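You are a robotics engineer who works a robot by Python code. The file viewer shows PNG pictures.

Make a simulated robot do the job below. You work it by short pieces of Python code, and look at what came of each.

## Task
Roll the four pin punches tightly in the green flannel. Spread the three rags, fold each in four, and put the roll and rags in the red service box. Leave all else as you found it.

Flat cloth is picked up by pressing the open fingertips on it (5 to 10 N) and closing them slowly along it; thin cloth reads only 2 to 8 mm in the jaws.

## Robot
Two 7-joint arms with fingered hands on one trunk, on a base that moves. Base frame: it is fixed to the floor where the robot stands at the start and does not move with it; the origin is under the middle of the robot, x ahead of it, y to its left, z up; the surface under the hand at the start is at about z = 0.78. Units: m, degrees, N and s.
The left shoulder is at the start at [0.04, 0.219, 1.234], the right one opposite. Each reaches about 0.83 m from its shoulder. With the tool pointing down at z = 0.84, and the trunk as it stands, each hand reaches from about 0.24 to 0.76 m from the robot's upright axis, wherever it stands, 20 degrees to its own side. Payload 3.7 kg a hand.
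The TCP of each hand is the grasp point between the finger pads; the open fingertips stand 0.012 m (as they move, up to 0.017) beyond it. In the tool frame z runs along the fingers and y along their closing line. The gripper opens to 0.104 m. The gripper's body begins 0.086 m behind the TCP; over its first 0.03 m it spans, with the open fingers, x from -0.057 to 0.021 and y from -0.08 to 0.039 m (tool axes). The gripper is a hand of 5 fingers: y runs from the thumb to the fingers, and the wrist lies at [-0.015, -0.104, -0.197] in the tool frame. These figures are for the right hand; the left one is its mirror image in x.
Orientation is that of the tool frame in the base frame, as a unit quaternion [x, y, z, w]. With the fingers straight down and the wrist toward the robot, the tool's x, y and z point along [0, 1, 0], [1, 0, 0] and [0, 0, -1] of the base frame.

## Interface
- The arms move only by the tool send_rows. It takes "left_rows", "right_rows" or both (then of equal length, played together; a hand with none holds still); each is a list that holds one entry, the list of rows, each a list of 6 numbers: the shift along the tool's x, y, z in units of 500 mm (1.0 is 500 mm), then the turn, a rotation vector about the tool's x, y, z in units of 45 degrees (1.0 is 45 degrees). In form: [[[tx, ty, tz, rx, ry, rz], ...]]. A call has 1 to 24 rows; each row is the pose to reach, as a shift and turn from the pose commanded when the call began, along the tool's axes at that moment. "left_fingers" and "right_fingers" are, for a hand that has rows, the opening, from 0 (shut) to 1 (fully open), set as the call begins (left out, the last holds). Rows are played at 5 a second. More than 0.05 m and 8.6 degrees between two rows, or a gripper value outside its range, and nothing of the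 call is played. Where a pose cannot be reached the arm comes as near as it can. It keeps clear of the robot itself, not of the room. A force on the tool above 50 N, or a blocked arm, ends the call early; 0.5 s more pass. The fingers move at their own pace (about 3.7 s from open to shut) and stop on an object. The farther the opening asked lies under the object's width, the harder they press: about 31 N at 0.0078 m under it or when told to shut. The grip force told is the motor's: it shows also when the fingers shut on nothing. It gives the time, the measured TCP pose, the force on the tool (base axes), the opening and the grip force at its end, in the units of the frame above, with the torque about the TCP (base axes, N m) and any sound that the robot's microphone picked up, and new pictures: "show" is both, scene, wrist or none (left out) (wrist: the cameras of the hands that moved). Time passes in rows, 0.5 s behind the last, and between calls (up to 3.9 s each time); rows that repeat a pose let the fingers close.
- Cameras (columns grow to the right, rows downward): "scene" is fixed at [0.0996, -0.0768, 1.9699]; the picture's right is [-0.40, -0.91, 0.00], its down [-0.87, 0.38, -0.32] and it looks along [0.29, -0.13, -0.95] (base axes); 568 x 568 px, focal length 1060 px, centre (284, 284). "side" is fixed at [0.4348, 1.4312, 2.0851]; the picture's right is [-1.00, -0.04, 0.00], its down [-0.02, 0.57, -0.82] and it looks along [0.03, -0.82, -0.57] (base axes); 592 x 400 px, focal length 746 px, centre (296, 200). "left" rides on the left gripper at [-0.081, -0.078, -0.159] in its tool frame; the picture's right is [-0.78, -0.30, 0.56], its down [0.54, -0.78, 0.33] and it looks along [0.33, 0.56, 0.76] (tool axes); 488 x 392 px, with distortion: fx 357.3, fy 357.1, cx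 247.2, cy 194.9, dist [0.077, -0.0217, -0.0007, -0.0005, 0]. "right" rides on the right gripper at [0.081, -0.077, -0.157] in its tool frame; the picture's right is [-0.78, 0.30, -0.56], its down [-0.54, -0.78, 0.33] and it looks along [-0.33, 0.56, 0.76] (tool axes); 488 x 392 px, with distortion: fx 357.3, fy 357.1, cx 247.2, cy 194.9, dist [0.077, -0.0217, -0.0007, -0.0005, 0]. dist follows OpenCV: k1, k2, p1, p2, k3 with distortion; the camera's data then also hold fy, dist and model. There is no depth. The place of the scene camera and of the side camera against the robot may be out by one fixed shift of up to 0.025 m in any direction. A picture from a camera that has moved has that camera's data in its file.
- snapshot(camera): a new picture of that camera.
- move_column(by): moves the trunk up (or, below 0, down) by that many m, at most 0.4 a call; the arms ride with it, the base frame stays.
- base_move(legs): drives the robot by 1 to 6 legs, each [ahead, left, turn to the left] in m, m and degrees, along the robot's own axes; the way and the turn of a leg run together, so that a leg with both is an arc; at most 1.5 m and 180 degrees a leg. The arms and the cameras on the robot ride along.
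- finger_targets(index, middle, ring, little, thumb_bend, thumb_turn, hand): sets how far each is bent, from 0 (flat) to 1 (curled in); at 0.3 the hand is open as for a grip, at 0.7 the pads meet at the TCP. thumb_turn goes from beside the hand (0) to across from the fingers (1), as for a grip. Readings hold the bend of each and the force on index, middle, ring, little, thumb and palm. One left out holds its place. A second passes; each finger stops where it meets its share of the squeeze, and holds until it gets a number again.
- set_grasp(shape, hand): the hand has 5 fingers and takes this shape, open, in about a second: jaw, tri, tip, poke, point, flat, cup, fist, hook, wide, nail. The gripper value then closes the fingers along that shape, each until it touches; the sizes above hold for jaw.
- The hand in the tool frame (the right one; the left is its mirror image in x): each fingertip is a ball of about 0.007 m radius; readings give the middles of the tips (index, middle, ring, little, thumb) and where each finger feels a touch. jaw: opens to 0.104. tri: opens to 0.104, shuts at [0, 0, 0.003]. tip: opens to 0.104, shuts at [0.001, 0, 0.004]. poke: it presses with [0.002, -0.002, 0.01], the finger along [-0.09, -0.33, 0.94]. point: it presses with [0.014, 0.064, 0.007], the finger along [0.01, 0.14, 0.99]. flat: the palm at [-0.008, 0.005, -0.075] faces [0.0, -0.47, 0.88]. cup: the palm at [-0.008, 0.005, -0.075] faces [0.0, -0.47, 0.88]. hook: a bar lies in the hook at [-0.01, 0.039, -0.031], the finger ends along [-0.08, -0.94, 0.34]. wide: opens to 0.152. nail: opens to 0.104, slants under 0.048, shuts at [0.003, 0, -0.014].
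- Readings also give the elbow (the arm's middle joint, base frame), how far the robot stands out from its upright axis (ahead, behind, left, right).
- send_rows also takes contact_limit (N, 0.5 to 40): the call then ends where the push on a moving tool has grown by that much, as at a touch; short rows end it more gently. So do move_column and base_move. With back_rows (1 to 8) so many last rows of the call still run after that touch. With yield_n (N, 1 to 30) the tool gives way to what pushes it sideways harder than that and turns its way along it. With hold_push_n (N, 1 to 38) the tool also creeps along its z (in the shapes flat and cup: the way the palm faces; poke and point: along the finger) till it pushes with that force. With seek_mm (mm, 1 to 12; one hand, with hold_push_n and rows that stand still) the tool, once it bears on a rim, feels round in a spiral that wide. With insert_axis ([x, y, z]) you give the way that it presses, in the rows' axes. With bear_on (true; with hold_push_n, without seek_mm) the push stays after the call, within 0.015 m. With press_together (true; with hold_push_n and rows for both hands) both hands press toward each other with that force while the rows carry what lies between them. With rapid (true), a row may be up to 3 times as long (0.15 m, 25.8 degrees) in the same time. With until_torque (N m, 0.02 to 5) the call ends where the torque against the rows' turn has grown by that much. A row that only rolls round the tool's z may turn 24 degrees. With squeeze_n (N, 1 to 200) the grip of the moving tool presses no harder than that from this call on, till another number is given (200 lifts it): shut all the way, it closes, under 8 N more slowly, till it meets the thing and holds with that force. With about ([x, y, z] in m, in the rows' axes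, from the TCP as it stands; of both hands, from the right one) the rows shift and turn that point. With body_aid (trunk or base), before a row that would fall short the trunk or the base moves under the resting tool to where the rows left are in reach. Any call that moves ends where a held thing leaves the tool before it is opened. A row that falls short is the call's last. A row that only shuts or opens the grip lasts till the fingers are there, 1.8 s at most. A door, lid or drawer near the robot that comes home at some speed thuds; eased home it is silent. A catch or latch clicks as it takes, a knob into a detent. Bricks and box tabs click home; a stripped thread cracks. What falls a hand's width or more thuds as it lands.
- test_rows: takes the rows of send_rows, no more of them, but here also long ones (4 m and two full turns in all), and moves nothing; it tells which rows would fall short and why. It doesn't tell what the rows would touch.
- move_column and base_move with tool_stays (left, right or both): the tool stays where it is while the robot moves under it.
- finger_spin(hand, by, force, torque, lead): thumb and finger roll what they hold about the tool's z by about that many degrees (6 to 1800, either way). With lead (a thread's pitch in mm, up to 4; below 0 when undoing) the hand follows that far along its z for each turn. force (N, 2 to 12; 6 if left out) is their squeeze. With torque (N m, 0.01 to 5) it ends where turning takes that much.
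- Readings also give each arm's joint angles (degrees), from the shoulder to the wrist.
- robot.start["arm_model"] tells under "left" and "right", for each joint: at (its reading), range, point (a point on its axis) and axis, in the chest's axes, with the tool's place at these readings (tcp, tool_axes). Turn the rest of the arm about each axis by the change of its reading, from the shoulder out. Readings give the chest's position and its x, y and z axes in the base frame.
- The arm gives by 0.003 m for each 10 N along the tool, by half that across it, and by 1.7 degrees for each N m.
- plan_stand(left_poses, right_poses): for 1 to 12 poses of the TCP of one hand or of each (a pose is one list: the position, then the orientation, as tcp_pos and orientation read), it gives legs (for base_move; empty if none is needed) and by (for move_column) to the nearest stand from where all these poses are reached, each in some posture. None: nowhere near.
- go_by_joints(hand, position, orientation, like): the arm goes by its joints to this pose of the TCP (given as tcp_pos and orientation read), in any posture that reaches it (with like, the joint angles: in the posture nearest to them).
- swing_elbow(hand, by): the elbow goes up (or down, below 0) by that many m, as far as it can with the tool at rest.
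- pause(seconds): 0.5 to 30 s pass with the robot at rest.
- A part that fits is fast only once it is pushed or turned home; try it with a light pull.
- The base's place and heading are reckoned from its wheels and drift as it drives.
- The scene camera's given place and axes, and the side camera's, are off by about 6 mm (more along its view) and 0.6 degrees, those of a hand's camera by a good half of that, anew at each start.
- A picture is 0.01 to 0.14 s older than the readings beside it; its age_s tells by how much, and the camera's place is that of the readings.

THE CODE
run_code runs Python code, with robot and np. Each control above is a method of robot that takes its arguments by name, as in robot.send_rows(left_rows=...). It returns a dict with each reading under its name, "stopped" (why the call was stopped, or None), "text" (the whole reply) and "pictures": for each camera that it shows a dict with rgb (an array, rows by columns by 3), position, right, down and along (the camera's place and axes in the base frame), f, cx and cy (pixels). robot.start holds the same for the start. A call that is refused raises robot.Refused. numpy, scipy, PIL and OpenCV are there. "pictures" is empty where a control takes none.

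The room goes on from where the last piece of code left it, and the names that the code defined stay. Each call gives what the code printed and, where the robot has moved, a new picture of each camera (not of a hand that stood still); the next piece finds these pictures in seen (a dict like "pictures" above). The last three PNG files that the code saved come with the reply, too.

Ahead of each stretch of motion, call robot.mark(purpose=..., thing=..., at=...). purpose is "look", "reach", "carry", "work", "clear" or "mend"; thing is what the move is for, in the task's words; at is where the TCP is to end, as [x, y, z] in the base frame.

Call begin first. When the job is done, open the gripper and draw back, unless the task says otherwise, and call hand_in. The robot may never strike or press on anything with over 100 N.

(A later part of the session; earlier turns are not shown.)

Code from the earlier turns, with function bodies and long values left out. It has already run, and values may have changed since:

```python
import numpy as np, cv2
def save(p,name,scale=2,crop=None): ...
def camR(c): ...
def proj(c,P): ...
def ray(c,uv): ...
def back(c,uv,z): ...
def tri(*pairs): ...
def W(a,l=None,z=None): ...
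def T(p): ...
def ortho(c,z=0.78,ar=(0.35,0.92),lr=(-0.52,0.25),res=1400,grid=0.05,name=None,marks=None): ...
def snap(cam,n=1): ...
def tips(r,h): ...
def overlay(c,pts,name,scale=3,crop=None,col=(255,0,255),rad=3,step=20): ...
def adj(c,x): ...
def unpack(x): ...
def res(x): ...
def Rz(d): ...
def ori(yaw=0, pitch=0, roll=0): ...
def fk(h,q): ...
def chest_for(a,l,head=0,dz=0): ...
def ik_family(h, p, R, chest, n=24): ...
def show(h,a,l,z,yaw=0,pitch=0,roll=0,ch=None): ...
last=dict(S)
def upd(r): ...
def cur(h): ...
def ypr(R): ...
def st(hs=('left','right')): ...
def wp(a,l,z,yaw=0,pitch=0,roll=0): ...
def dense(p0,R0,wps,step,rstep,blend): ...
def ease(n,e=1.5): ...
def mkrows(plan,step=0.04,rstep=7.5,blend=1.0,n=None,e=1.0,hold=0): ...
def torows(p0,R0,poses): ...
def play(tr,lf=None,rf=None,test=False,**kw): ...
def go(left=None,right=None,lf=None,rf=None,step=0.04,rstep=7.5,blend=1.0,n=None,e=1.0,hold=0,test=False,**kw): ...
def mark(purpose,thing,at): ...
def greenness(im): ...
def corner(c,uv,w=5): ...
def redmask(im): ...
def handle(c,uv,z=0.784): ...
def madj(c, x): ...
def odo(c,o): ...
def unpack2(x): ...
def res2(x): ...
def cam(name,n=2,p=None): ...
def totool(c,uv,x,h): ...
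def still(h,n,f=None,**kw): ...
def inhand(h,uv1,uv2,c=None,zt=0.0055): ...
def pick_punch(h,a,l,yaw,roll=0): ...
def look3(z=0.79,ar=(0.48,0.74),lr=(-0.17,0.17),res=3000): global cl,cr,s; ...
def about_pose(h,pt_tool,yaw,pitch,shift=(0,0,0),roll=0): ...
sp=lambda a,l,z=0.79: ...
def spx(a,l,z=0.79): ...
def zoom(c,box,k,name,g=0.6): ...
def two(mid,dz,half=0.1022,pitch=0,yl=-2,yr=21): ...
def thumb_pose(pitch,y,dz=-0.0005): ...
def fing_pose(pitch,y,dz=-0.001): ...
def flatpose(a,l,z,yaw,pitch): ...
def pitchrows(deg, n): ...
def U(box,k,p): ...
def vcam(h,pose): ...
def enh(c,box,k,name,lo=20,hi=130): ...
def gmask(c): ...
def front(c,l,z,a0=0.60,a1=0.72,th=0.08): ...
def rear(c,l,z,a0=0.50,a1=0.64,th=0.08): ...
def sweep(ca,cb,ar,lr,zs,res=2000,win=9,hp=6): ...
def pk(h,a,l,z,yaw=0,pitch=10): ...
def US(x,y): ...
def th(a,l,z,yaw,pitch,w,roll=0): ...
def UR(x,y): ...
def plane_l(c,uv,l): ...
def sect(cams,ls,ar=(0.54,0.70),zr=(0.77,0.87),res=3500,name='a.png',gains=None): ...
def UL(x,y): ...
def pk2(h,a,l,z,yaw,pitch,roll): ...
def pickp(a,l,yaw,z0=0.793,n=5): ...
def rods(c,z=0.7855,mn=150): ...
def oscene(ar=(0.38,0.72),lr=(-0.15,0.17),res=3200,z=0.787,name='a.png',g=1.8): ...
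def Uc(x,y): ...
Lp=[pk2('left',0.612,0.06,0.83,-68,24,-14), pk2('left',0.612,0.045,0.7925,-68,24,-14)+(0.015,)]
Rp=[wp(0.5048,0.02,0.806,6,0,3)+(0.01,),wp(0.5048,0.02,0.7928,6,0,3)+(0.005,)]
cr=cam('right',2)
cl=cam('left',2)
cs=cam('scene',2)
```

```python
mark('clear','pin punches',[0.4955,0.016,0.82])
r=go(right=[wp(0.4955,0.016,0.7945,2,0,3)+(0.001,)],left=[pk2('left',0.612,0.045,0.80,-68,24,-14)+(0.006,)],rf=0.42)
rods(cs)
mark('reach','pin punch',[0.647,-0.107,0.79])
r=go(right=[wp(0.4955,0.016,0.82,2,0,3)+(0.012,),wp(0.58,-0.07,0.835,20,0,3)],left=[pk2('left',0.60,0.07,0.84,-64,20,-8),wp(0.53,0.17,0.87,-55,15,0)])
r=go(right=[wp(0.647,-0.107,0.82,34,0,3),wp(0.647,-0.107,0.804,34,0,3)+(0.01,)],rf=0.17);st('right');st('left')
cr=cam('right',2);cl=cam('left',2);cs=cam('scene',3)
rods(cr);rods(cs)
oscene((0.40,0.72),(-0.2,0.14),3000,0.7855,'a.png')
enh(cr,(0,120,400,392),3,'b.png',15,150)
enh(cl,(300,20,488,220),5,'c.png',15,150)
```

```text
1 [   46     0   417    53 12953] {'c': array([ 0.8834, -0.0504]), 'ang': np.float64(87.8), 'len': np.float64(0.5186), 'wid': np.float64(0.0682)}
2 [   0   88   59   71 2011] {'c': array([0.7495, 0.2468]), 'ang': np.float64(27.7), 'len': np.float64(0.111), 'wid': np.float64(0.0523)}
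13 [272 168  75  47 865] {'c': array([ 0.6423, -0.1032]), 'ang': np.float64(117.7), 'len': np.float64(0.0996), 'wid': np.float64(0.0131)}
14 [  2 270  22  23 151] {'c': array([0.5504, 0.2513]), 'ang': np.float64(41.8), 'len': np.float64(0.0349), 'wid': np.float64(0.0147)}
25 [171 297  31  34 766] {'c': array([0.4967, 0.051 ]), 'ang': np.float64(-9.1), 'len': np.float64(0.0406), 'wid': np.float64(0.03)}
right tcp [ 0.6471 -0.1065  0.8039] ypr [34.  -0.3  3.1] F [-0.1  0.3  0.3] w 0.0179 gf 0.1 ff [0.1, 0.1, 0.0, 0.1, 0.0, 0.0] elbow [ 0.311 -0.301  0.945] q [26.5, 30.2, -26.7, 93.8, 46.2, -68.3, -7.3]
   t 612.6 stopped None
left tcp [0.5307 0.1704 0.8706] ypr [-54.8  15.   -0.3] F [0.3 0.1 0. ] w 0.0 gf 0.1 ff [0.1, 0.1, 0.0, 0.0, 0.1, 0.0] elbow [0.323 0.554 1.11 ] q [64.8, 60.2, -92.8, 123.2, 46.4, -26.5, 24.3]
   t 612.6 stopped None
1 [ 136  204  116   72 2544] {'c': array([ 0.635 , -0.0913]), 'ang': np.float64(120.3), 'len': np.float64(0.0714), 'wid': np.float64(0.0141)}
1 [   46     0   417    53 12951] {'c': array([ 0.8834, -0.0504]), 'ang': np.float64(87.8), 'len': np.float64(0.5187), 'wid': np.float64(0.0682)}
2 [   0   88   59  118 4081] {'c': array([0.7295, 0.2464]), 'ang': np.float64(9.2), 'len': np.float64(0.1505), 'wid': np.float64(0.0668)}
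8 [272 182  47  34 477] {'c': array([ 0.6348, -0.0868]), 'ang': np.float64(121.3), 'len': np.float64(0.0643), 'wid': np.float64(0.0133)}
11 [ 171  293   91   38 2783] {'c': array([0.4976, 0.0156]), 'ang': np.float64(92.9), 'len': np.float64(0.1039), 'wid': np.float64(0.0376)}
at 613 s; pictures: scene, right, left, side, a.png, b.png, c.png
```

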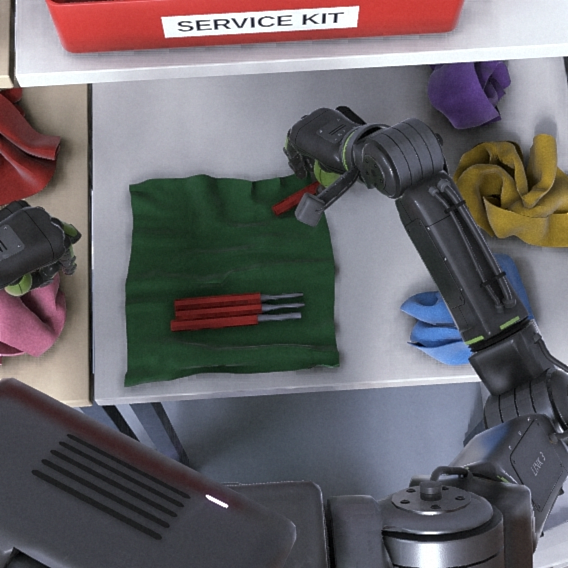

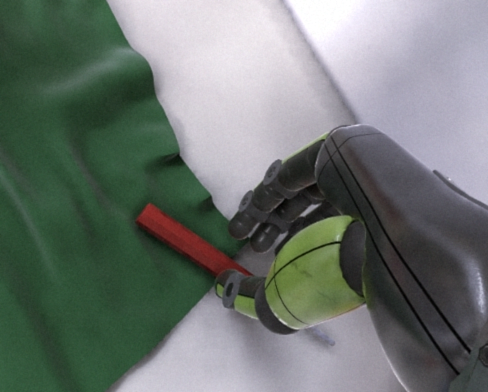

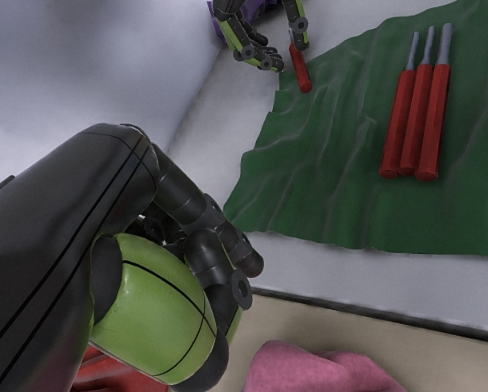

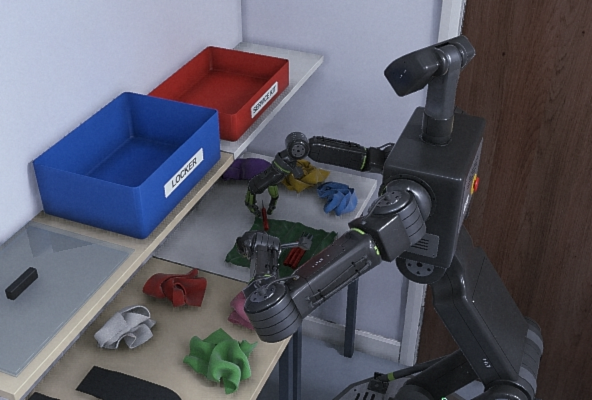

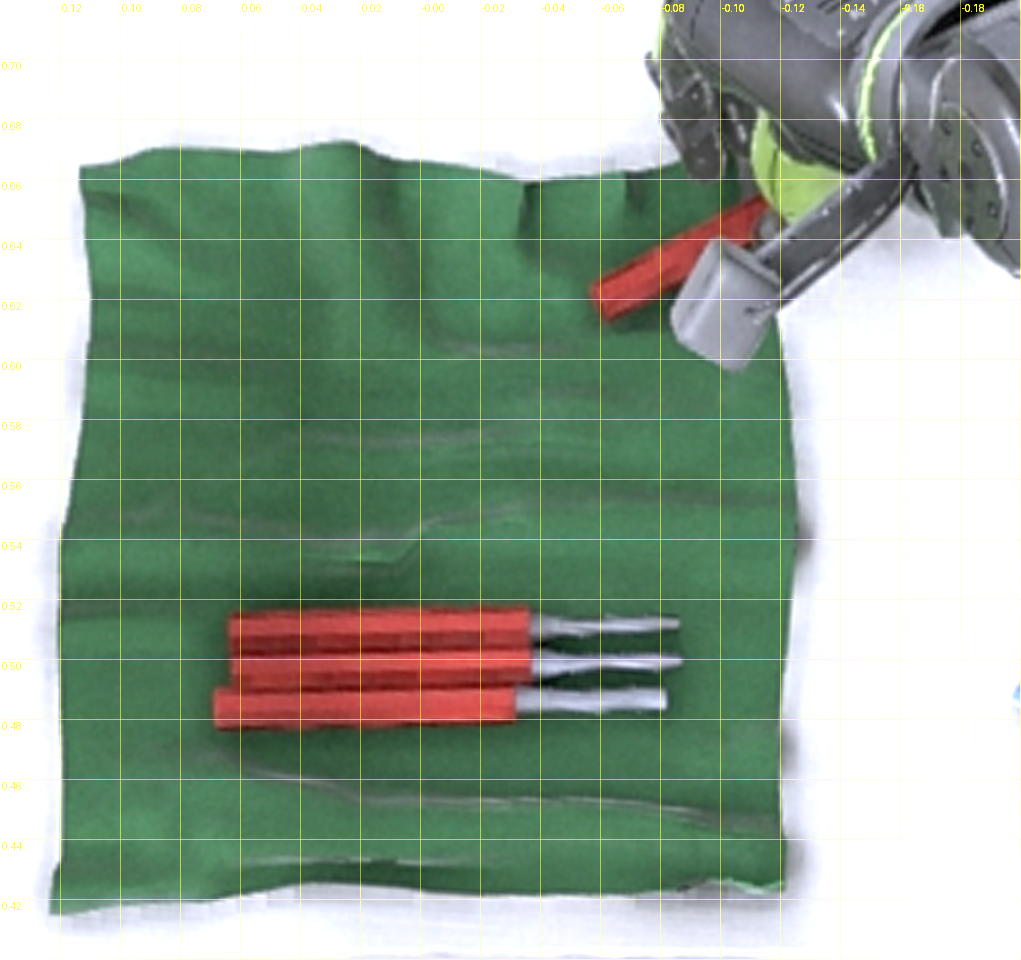

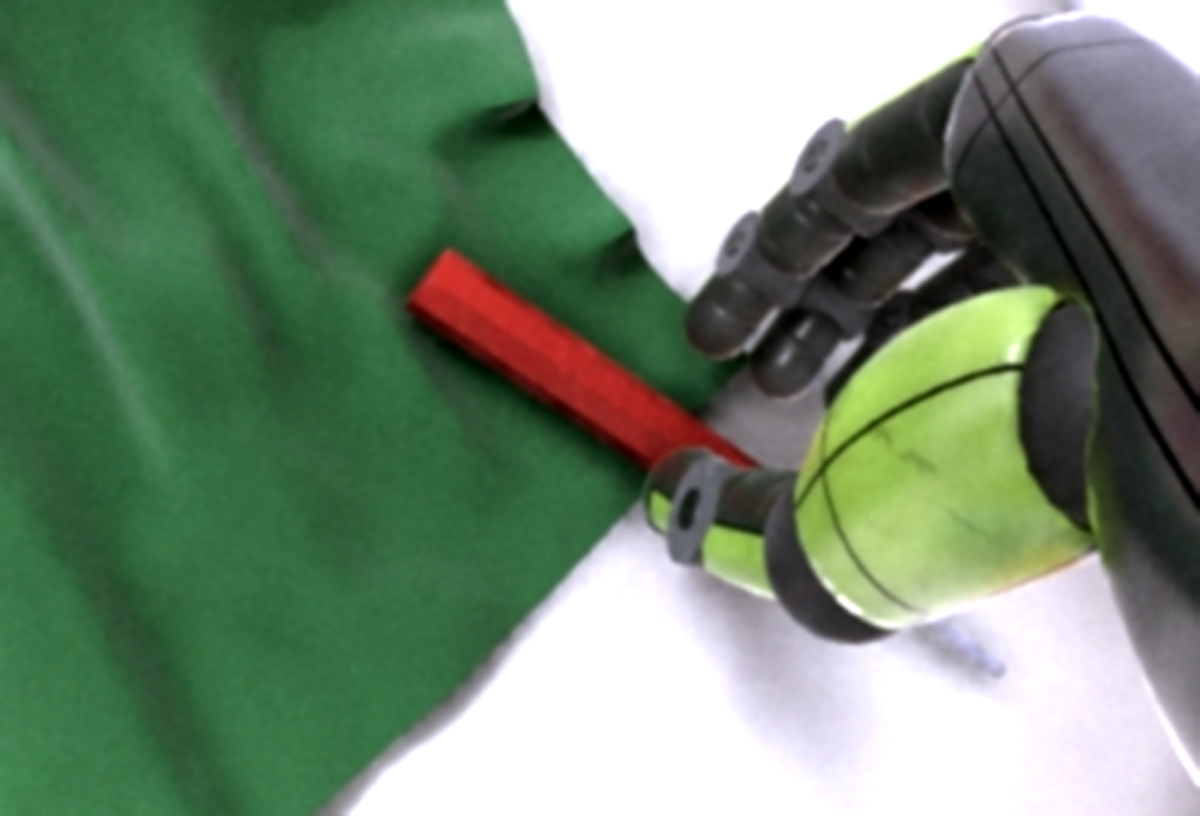

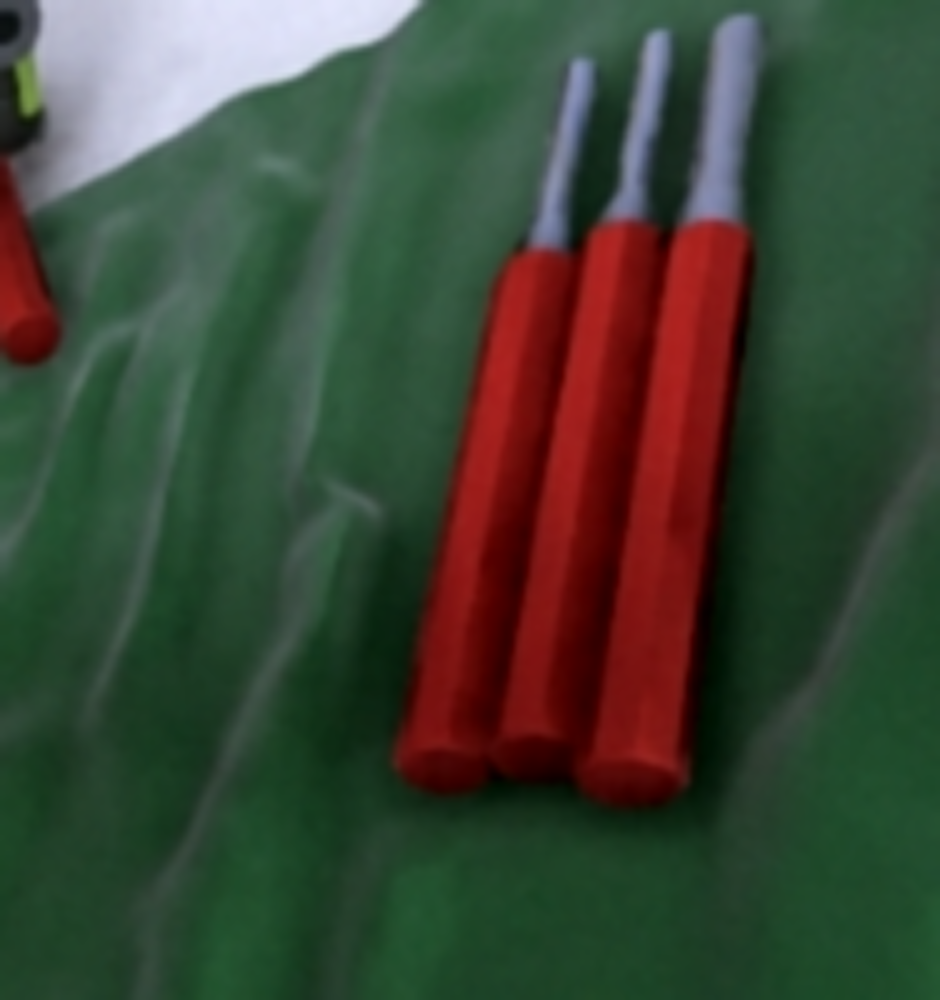

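```python
r=go(right=[wp(0.6456,-0.110,0.7885,36,0,3)+(0.005,)],contact_limit=5)
r=still('right',3,None,hold_push_n=6);st('right')
zz=T(np.array(last['right_tcp_pos']))[2]
if zz<0.7912:
    r=still('right',4,0.0,squeeze_n=10,hold_push_n=6);st('right')
    mark('carry','pin punch',[0.490,0.008,0.802])
    r=go(right=[wp(0.6456,-0.110,0.814,36,0,3)+(0.008,),wp(0.4905,0.008,0.818,8.5,0,3)+(0.022,),wp(0.4905,0.008,0.8085,8.5,0,3)+(0.004,)]);st('right')
cr=cam('right',2);cl=cam('left',2);cs=cam('scene',2)
enh(cr,(0,120,360,392),3,'b.png',15,150)
enh(cl,(300,20,488,220),5,'c.png',15,150)
```

```text
right tcp [ 0.6462 -0.1101  0.7884] ypr [36.2  0.2  3.2] F [-0.9 -0.1  6.1] w 0.0179 gf 0.0 ff [0.1, 0.9, 0.1, 0.0, 4.4, 0.0] elbow [ 0.306 -0.302  0.943] q [25.6, 30.5, -26.9, 91.3, 48.5, -65.4, -11.9]
   t 614.8 stopped None
right tcp [ 0.6466 -0.1104  0.7885] ypr [36.2  0.2  3.2] F [-0.9 -0.5  6.4] w 0.0055 gf 9.9 ff [6.0, 2.5, 2.1, 0.0, 14.6, 0.1] elbow [ 0.307 -0.302  0.943] q [25.7, 30.5, -26.8, 91.2, 48.5, -65.4, -12.0]
   t 616.6 stopped None
right tcp [0.4895 0.0093 0.8049] ypr [8.7 0.1 2.9] F [-0.2  0.6 -0.6] w 0.0052 gf 9.8 ff [6.3, 2.5, 1.8, 0.1, 10.5, 0.0] elbow [ 0.208 -0.229  0.88 ] q [4.3, 16.7, -39.4, 126.8, -3.2, -86.9, 36.2]
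   t 620.1 stopped None
at 620 s; pictures: scene, right, side, b.png, c.png
```

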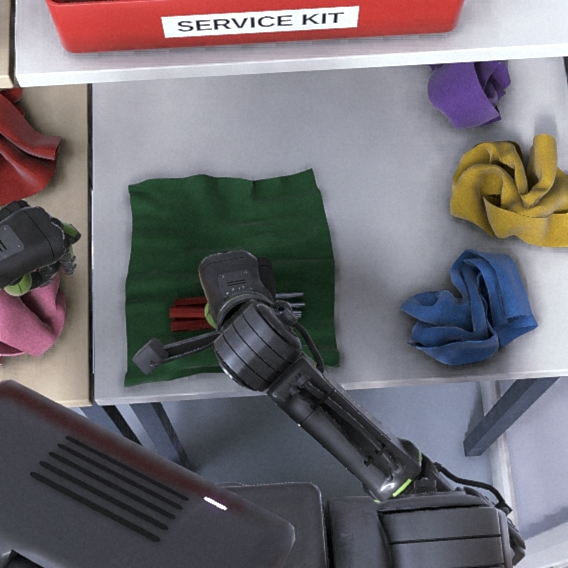

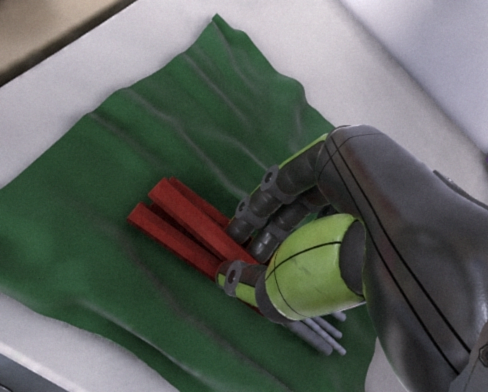

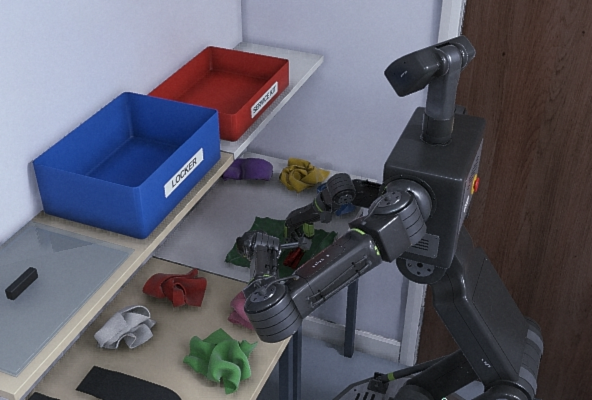

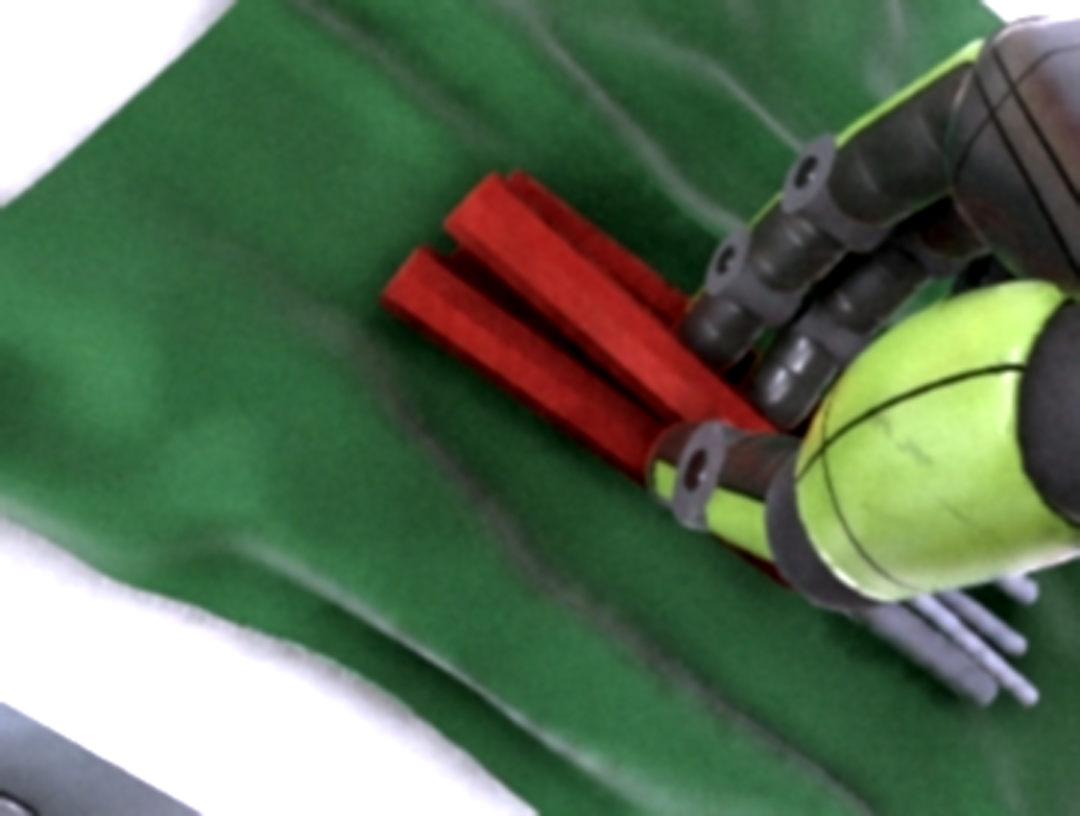

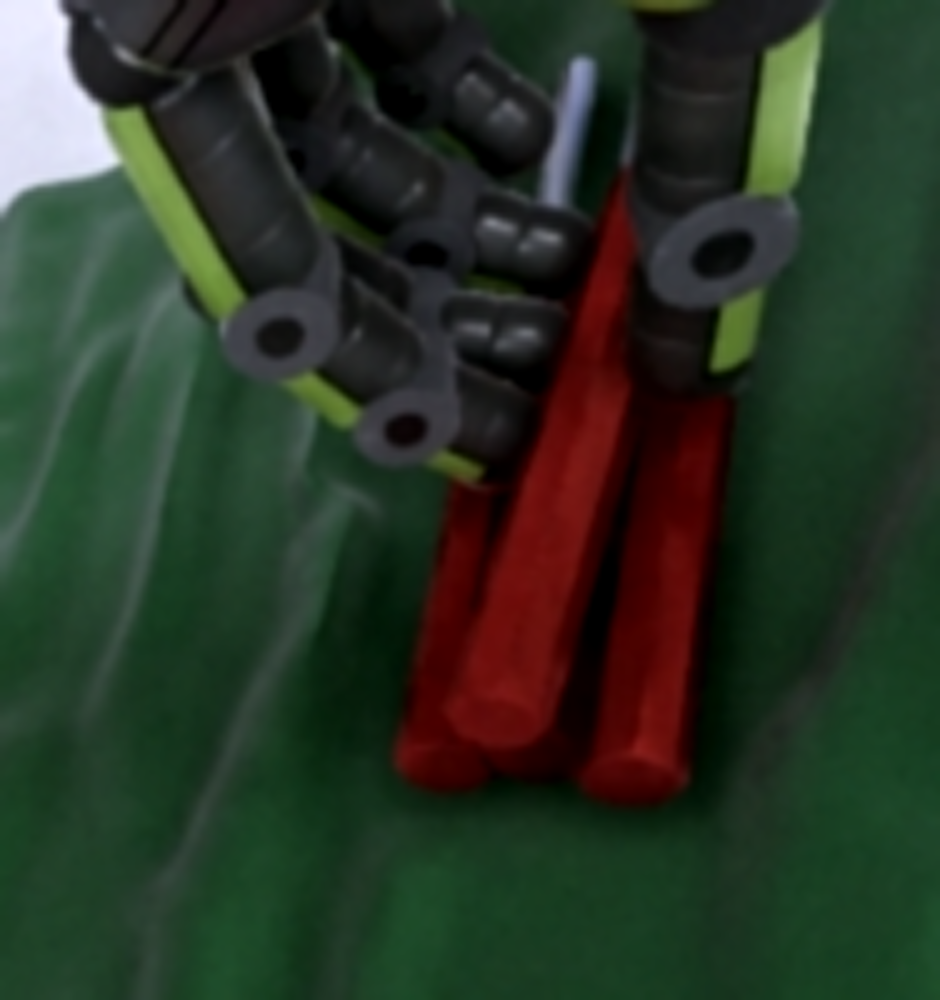

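```python
print('D butt',tri((cl,(400,163)),(cr,(156.7,186))))
print('B butt',tri((cl,(427,176)),(cr,(133,211.7))))
print(T(tri((cl,(400,163)),(cr,(156.7,186)))[0]),T(tri((cl,(427,176)),(cr,(133,211.7)))[0]))
for z in (0.795,0.80,0.805): print(z,T(back(cr,(343,351.7),z)).round(4),T(back(cr,(156.7,186),z)).round(4))
print('B tip',T(back(cr,(329,350),0.7855)).round(4),'A tip',T(back(cr,(339.5,335),0.7855)).round(4))
zoom(cs,(160,280,320,345),6,'a.png')
```

```text
D butt (array([ 0.4835, -0.1085,  0.8045]), [0.00042503363277615434, 0.00042503363277612133])
B butt (array([ 0.4728, -0.1037,  0.7882]), [0.0004255001619620515, 0.00042550016196216676])
[0.4912 0.0659 0.8045] [0.4795 0.0668 0.7882]
0.795 [ 0.4849 -0.0831  0.795 ] [0.4961 0.0659 0.795 ]
0.8 [ 0.4824 -0.0788  0.8   ] [0.4932 0.0659 0.8   ]
0.805 [ 0.4798 -0.0745  0.805 ] [0.4904 0.066  0.805 ]
B tip [ 0.4848 -0.0805  0.7855] A tip [ 0.4977 -0.0854  0.7855]
at 620 s; pictures: a.png
```

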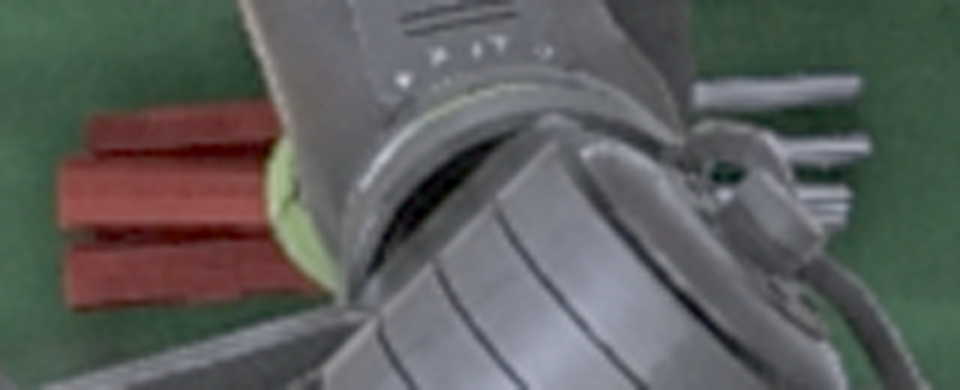

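```python
r=go(right=[wp(0.4892,0.0085,0.806,12.8,0,1)+(0.002,),wp(0.4892,0.0085,0.8012,12.8,0,1)+(0.0015,)],contact_limit=2.5);st('right')
cr=cam('right',2);cl=cam('left',2)
enh(cr,(0,120,360,392),3,'b.png',15,150)
enh(cl,(300,20,488,220),5,'c.png',15,150)
```

```text
right tcp [0.49   0.0083 0.8025] ypr [12.8  0.   1.1] F [0.3 0.5 1. ] w 0.0052 gf 10.1 ff [6.1, 3.7, 1.9, 0.0, 10.4, 0.0] elbow [ 0.213 -0.236  0.883] q [5.4, 18.0, -40.1, 126.3, -1.3, -86.1, 33.2]
   t 621.5 stopped None
at 621 s; pictures: scene, right, side, b.png, c.png
```

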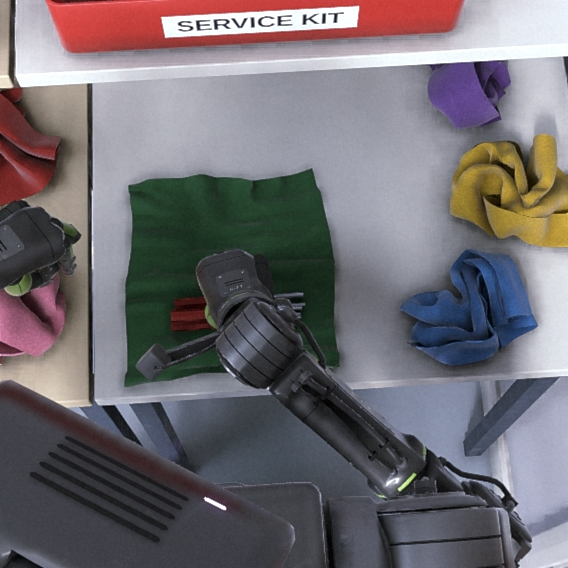

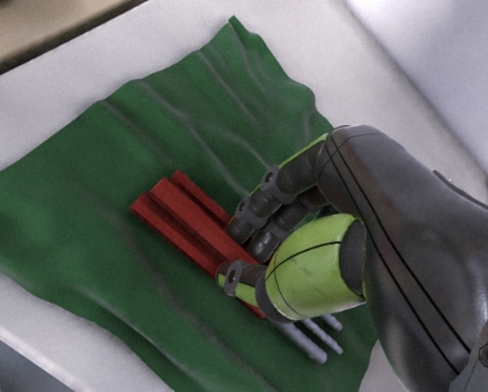

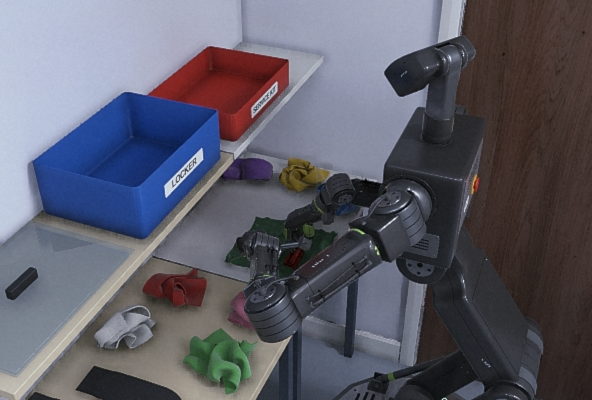

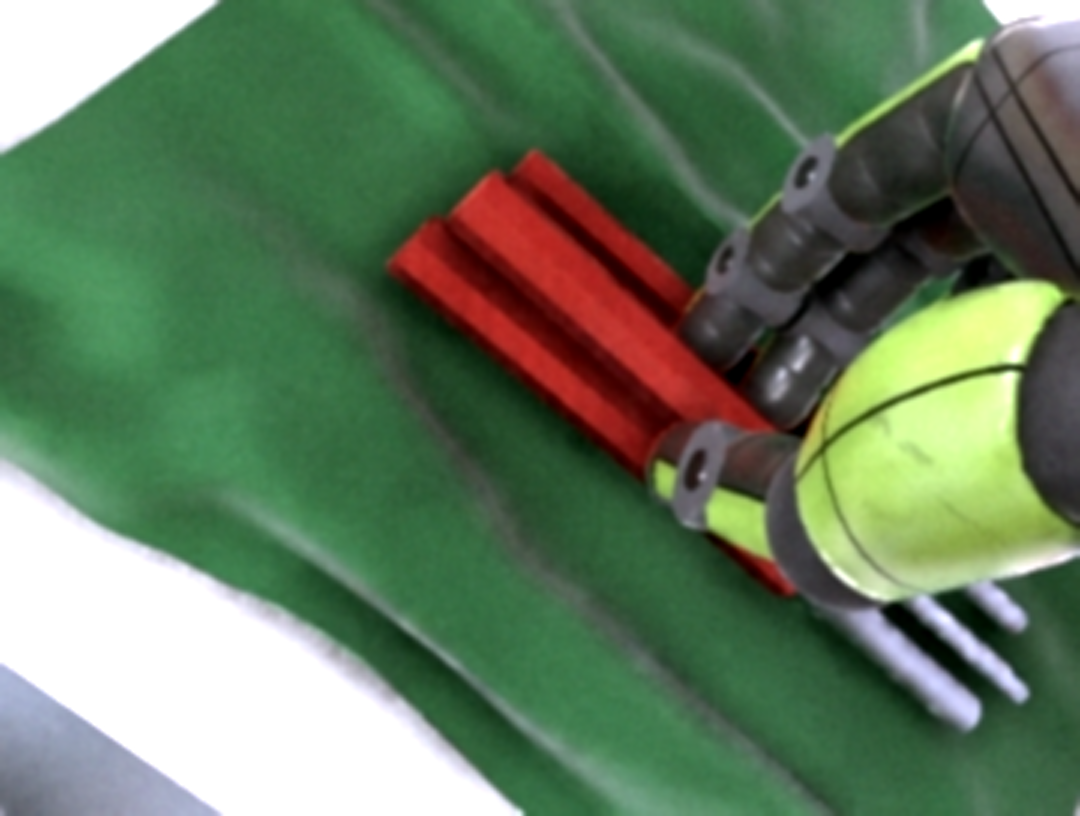

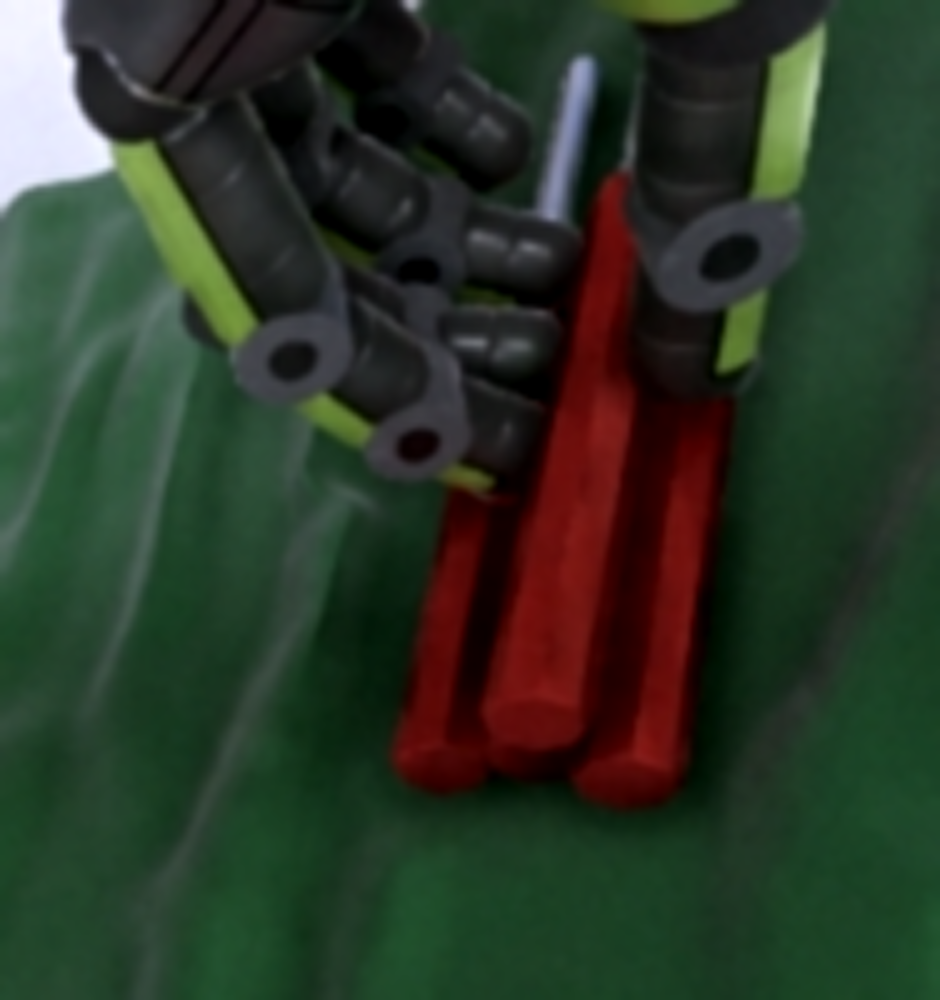

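```python
mark('clear','pin punch',[0.489,0.008,0.83])
r=go(right=[wp(0.4885,0.0085,0.8026,12.8,0,0)+(0.001,)],rf=0.15,hold=2);st('right')
r=go(right=[wp(0.4885,0.0085,0.825,12.8,0,0)+(0.008,)]);st('right')
cr=cam('right',2);cl=cam('left',2)
enh(cr,(0,120,360,392),3,'b.png',15,150)
enh(cl,(300,20,488,220),5,'c.png',15,150)
```

```text
right tcp [0.4883 0.0088 0.8021] ypr [12.8 -0.2  0.2] F [0.  0.4 2.9] w 0.0166 gf 0.1 ff [2.0, 0.4, 0.1, 0.0, 1.4, 0.0] elbow [ 0.214 -0.233  0.882] q [5.5, 17.7, -40.9, 126.3, -2.4, -86.9, 33.2]
   t 623.4 stopped None
right tcp [0.4892 0.0072 0.824 ] ypr [12.6  0.1 -0.1] F [-0.1  0.6  0.2] w 0.0156 gf 0.0 ff [0.0, 0.0, 0.0, 0.0, 0.1, 0.0] elbow [ 0.223 -0.229  0.883] q [7.2, 16.9, -40.2, 129.1, -1.6, -91.3, 32.3]
   t 624.7 stopped None
at 625 s; pictures: scene, right, side, b.png, c.png
```

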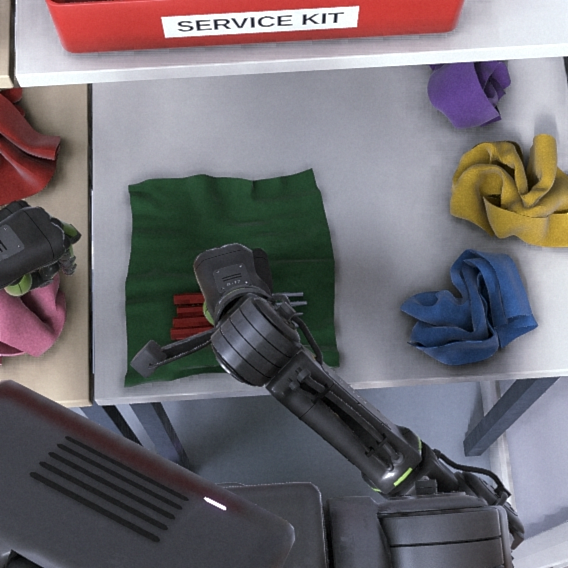

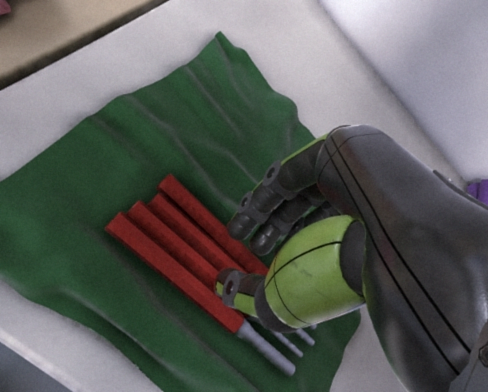

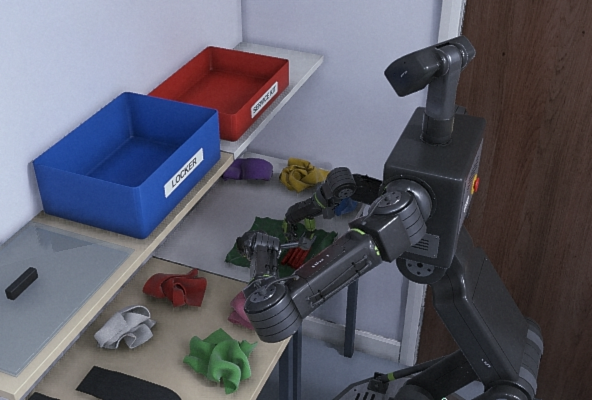

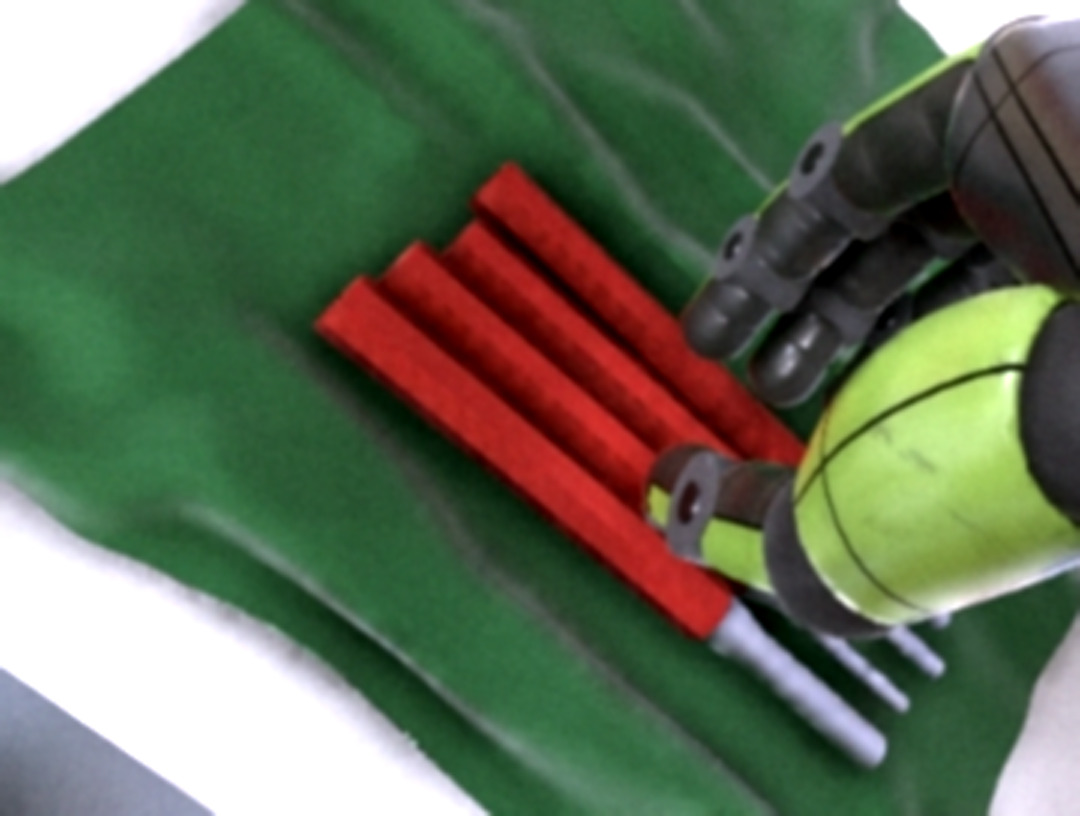

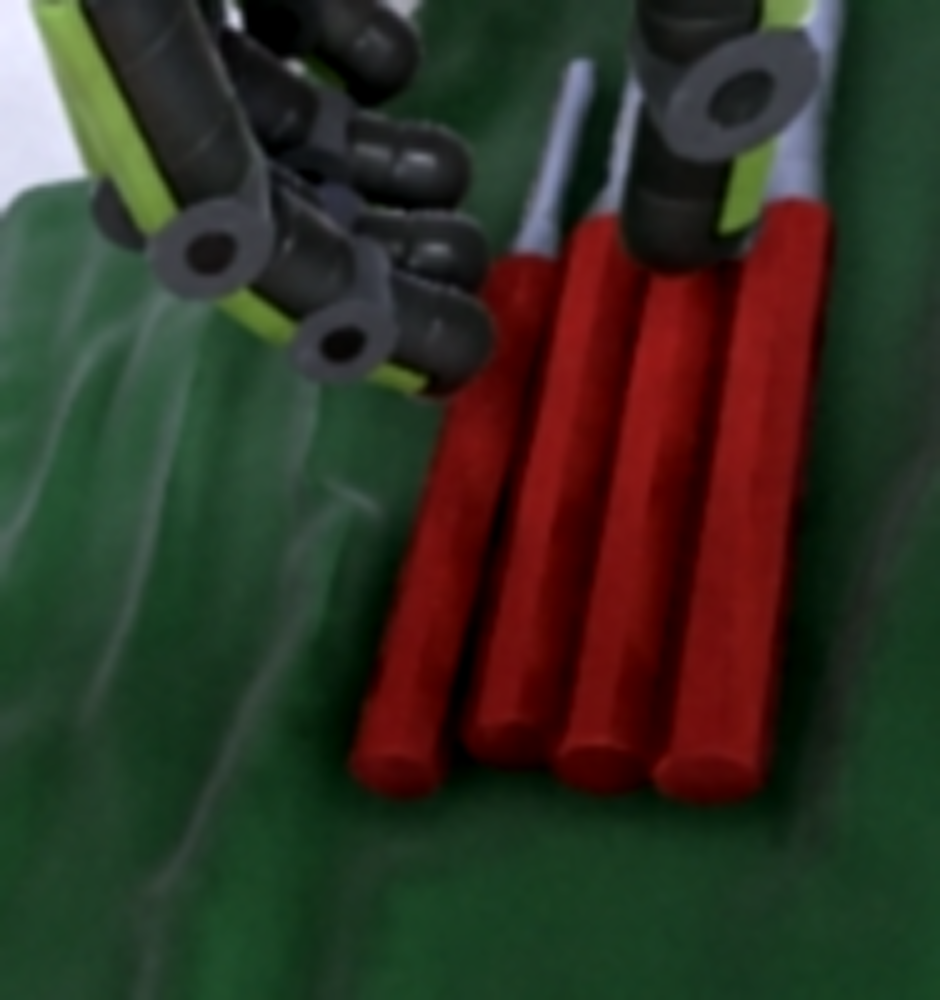

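```python
for ab in (0.02,-0.02):
    C2=chest_for(ab,0.068,0,-0.05);print('=== base',ab)
    show('right',0.395,-0.10,0.775,8,45,0,C2)
    show('left',0.395,0.10,0.775,-8,45,0,C2)
    show('right',0.47,-0.10,0.805,18,-30,10,C2)
    show('right',0.72,-0.11,0.80,8,5,0,C2)
```

```text
=== base 0.02
right (0.395, -0.1, 0.775, 8, 45, 0)
    0 [-34.   1.  -2. 114. -73.   6.  73.] [-0.099 -0.157  0.909] [ 0.186 -0.145  0.841]
    15 [ -32.   13.  -11.  114. -101.   -8.  107.] [-0.089 -0.22   0.912] [ 0.186 -0.145  0.841]
    30 [-29.  25. -21. 114. -89. -21. 103.] [-0.063 -0.277  0.921] [ 0.186 -0.145  0.841]
    45 [-22.  36. -33. 114. -83. -34. 105.] [-0.025 -0.326  0.934] [ 0.186 -0.145  0.841]
    60 [-12.  45. -49. 114. -78. -47. 108.] [ 0.024 -0.363  0.951] [ 0.186 -0.145  0.841]
    75 [  4.  51. -70. 114. -73. -59. 112.] [ 0.081 -0.385  0.972] [ 0.186 -0.145  0.841]
    90 [ 23.  53. -94. 114. -68. -72. 117.] [ 0.14  -0.391  0.994] [ 0.186 -0.145  0.841]
left (0.395, 0.1, 0.775, -8, 45, 0)
    0 [-15.  16. -46. 108. -83. -41.  87.] [-0.006  0.363  0.882] [0.186 0.145 0.841]
    15 [ -5.  23. -59. 108. -76. -53.  90.] [0.044 0.397 0.886] [0.186 0.145 0.841]
    30 [  7.  28. -74. 108. -70. -65.  94.] [0.1   0.419 0.897] [0.186 0.145 0.841]
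    45 [ 20.  30. -90. 108. -64. -76. 100.] [0.157 0.427 0.915] [0.186 0.145 0.841]
    60 [  33.   28. -106.  108.  -56.  -87.  106.] [0.213 0.42  0.939] [0.186 0.145 0.841]
    75 [  45.   23. -120.  108.  -48.  -97.  114.] [0.263 0.398 0.966] [0.186 0.145 0.841]
    90 [  55.   16. -133.  108.  -38. -106.  123.] [0.304 0.364 0.996] [0.186 0.144 0.841]
right (0.47, -0.1, 0.805, 18, -30, 10)
    0 [  27.   -0.   -1.   90.   11. -112.   -7.] [ 0.22  -0.148  0.91 ] [ 0.49  -0.145  1.023]
    15 [  28.   10.  -12.   90.   25. -108.    4.] [ 0.223 -0.2    0.917] [ 0.49  -0.145  1.023]
    30 [  31.   19.  -24.   90.   37. -103.   13.] [ 0.23  -0.249  0.935] [ 0.49  -0.145  1.023]
    45 [ 36.  28. -37.  90.  49. -95.  22.] [ 0.242 -0.29   0.965] [ 0.49  -0.145  1.023]
    60 [ 45.  36. -52.  90.  59. -86.  28.] [ 0.257 -0.322  1.004] [ 0.49  -0.145  1.023]
    75 [ 56.  40. -70.  90.  69. -76.  33.] [ 0.274 -0.342  1.05 ] [ 0.49  -0.145  1.023]
    90 [ 69.  42. -90.  90.  78. -66.  36.] [ 0.292 -0.348  1.098] [ 0.49  -0.145  1.023]
right (0.72, -0.11, 0.8, 8, 5, 0)
    0 [ 48.  -1.  -1.  46.   6. -52.  -9.] [ 0.309 -0.146  0.987] [ 0.602 -0.142  0.987]
    15 [ 49.   5. -14.  46.  15. -51.  -1.] [ 0.31  -0.172  0.991] [ 0.602 -0.142  0.987]
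    30 [ 51.  10. -29.  46.  24. -49.   6.] [ 0.314 -0.196  1.   ] [ 0.602 -0.142  0.987]
    45 [ 54.  15. -43.  46.  33. -46.  13.] [ 0.32  -0.217  1.015] [ 0.602 -0.142  0.987]
    60 [ 59.  18. -58.  46.  42. -43.  20.] [ 0.327 -0.233  1.035] [ 0.602 -0.142  0.987]
    75 [ 64.  20. -74.  46.  50. -38.  27.] [ 0.336 -0.243  1.057] [ 0.602 -0.142  0.987]
    90 [ 70.  21. -90.  46.  59. -33.  33.] [ 0.344 -0.246  1.082] [ 0.602 -0.142  0.987]
=== base -0.02
right (0.395, -0.1, 0.775, 8, 45, 0)
    0 [-26.   1.  -2. 110.  72.  -6. -73.] [-0.103 -0.154  0.891] [ 0.186 -0.145  0.841]
    15 [ -25.   13.  -11.  110.  107.    7. -100.] [-0.094 -0.216  0.895] [ 0.186 -0.145  0.841]
    30 [-22.  24. -22. 110. 101.  19. -86.] [-0.07  -0.272  0.905] [ 0.186 -0.145  0.841]
    45 [-15.  34. -34. 110. 104.  32. -79.] [-0.035 -0.32   0.922] [ 0.186 -0.145  0.841]
    60 [ -5.  43. -49. 110. 107.  44. -74.] [ 0.011 -0.357  0.943] [ 0.186 -0.145  0.841]
    75 [ 10.  49. -69. 110. 112.  56. -68.] [ 0.063 -0.379  0.968] [ 0.186 -0.145  0.841]
    90 [ 28.  51. -93. 110. 117.  68. -63.] [ 0.119 -0.385  0.995] [ 0.186 -0.145  0.841]
left (0.395, 0.1, 0.775, -8, 45, 0)
    0 [-13.  11. -40. 104. -79. -33.  83.] [-0.035  0.335  0.874] [0.186 0.145 0.841]
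    15 [ -5.  19. -52. 104. -74. -45.  87.] [0.008 0.375 0.879] [0.186 0.145 0.841]
    30 [  6.  25. -65. 104. -69. -57.  92.] [0.059 0.404 0.891] [0.186 0.145 0.841]
    45 [ 18.  28. -80. 104. -63. -68.  98.] [0.113 0.42  0.91 ] [0.186 0.145 0.841]
    60 [ 31.  28. -96. 104. -56. -78. 104.] [0.166 0.422 0.936] [0.186 0.145 0.841]
    75 [  43.   26. -112.  104.  -48.  -88.  112.] [0.216 0.409 0.965] [0.186 0.145 0.841]
    90 [  54.   20. -126.  104.  -39.  -96.  121.] [0.259 0.382 0.997] [0.186 0.144 0.841]
right (0.47, -0.1, 0.805, 18, -30, 10)
    0 [  33.   -0.   -0.   79.   10. -107.   -8.] [ 0.212 -0.148  0.931] [ 0.49  -0.145  1.023]
    15 [  34.    9.  -12.   79.   24. -104.    1.] [ 0.214 -0.194  0.937] [ 0.49  -0.145  1.023]
    30 [ 37.  17. -25.  79.  37. -99.  10.] [ 0.22  -0.237  0.954] [ 0.49  -0.145  1.023]
    45 [ 43.  25. -39.  79.  49. -92.  17.] [ 0.23  -0.273  0.981] [ 0.49  -0.145  1.023]
    60 [ 50.  31. -54.  79.  61. -84.  23.] [ 0.242 -0.301  1.015] [ 0.49  -0.145  1.023]
    75 [ 60.  35. -72.  79.  71. -75.  27.] [ 0.256 -0.319  1.056] [ 0.49  -0.145  1.023]
    90 [ 71.  37. -90.  79.  82. -66.  29.] [ 0.271 -0.325  1.099] [ 0.49  -0.145  1.023]
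right (0.72, -0.11, 0.8, 8, 5, 0)
at 625 s; pictures: none, as the robot has not moved
```

```python
mark('reach','green flannel',[0.41,0.10,0.80])
upd(robot.set_grasp(shape='jaw',hand='left'))
r=upd(robot.base_move(legs=[[-0.11,0,0]]))
print(r['text'][:600])
st('left');st('right')
cs=cam('scene',3);cl=cam('left',2);cr=cam('right',2)
oscene((0.36,0.72),(-0.2,0.18),2600,0.783,'a.png')
```

```text
clock: 627.5
left_tcp_pos: [0.454, 0.0137, 0.8703]
left_orientation: [0.983, 0.129, 0.013, 0.13]
left_force: [0.4, 0.1, 0.1]
left_torque: [0.02, 0.04, -0.05]
left_grip_width: 0.097
left_grasp_force: 0.1
left_shape: jaw
left_bend: [0.32, 0.3, 0.3, 0.33, 0.34, 0.97]
left_finger forces: [0.0, 0.0, 0.0, 0.0, 0.1, 0.0]
left_fingertips: [[-0.0062, 0.0544, 0.0035], [0.0104, 0.0585, 0.0038], [0.0267, 0.059, -0.0006], [0.0423, 0.054, -0.0174], [0.0003, -0.0587, 0.0009]]
left_joint angles: [64.9, 60.0, -92.8, 123.0, 46.5, -26.5, 24.2]
left_elbow: [0.3922, 0.4451, 1.1103]
right_tcp_pos: [0.3586, -0.1249,
left tcp [0.421  0.1704 0.8703] ypr [-54.7  15.   -0.5] F [0.3 0.2 0.1] w 0.097 gf 0.1 ff [0.0, 0.0, 0.0, 0.0, 0.1, 0.0] elbow [0.213 0.554 1.11 ] q [64.9, 60.0, -92.8, 123.0, 46.5, -26.5, 24.2]
   t 627.5 stopped None
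right tcp [0.3797 0.0073 0.824 ] ypr [12.8  0.1 -0.1] F [-0.5  0.8  0.2] w 0.0156 gf 0.0 ff [0.1, 0.0, 0.1, 0.0, 0.0, 0.0] elbow [ 0.115 -0.23   0.883] q [7.3, 16.8, -40.3, 129.1, -1.8, -91.4, 32.4]
   t 627.5 stopped None
at 630 s; pictures: scene, right, left, side, a.png
```

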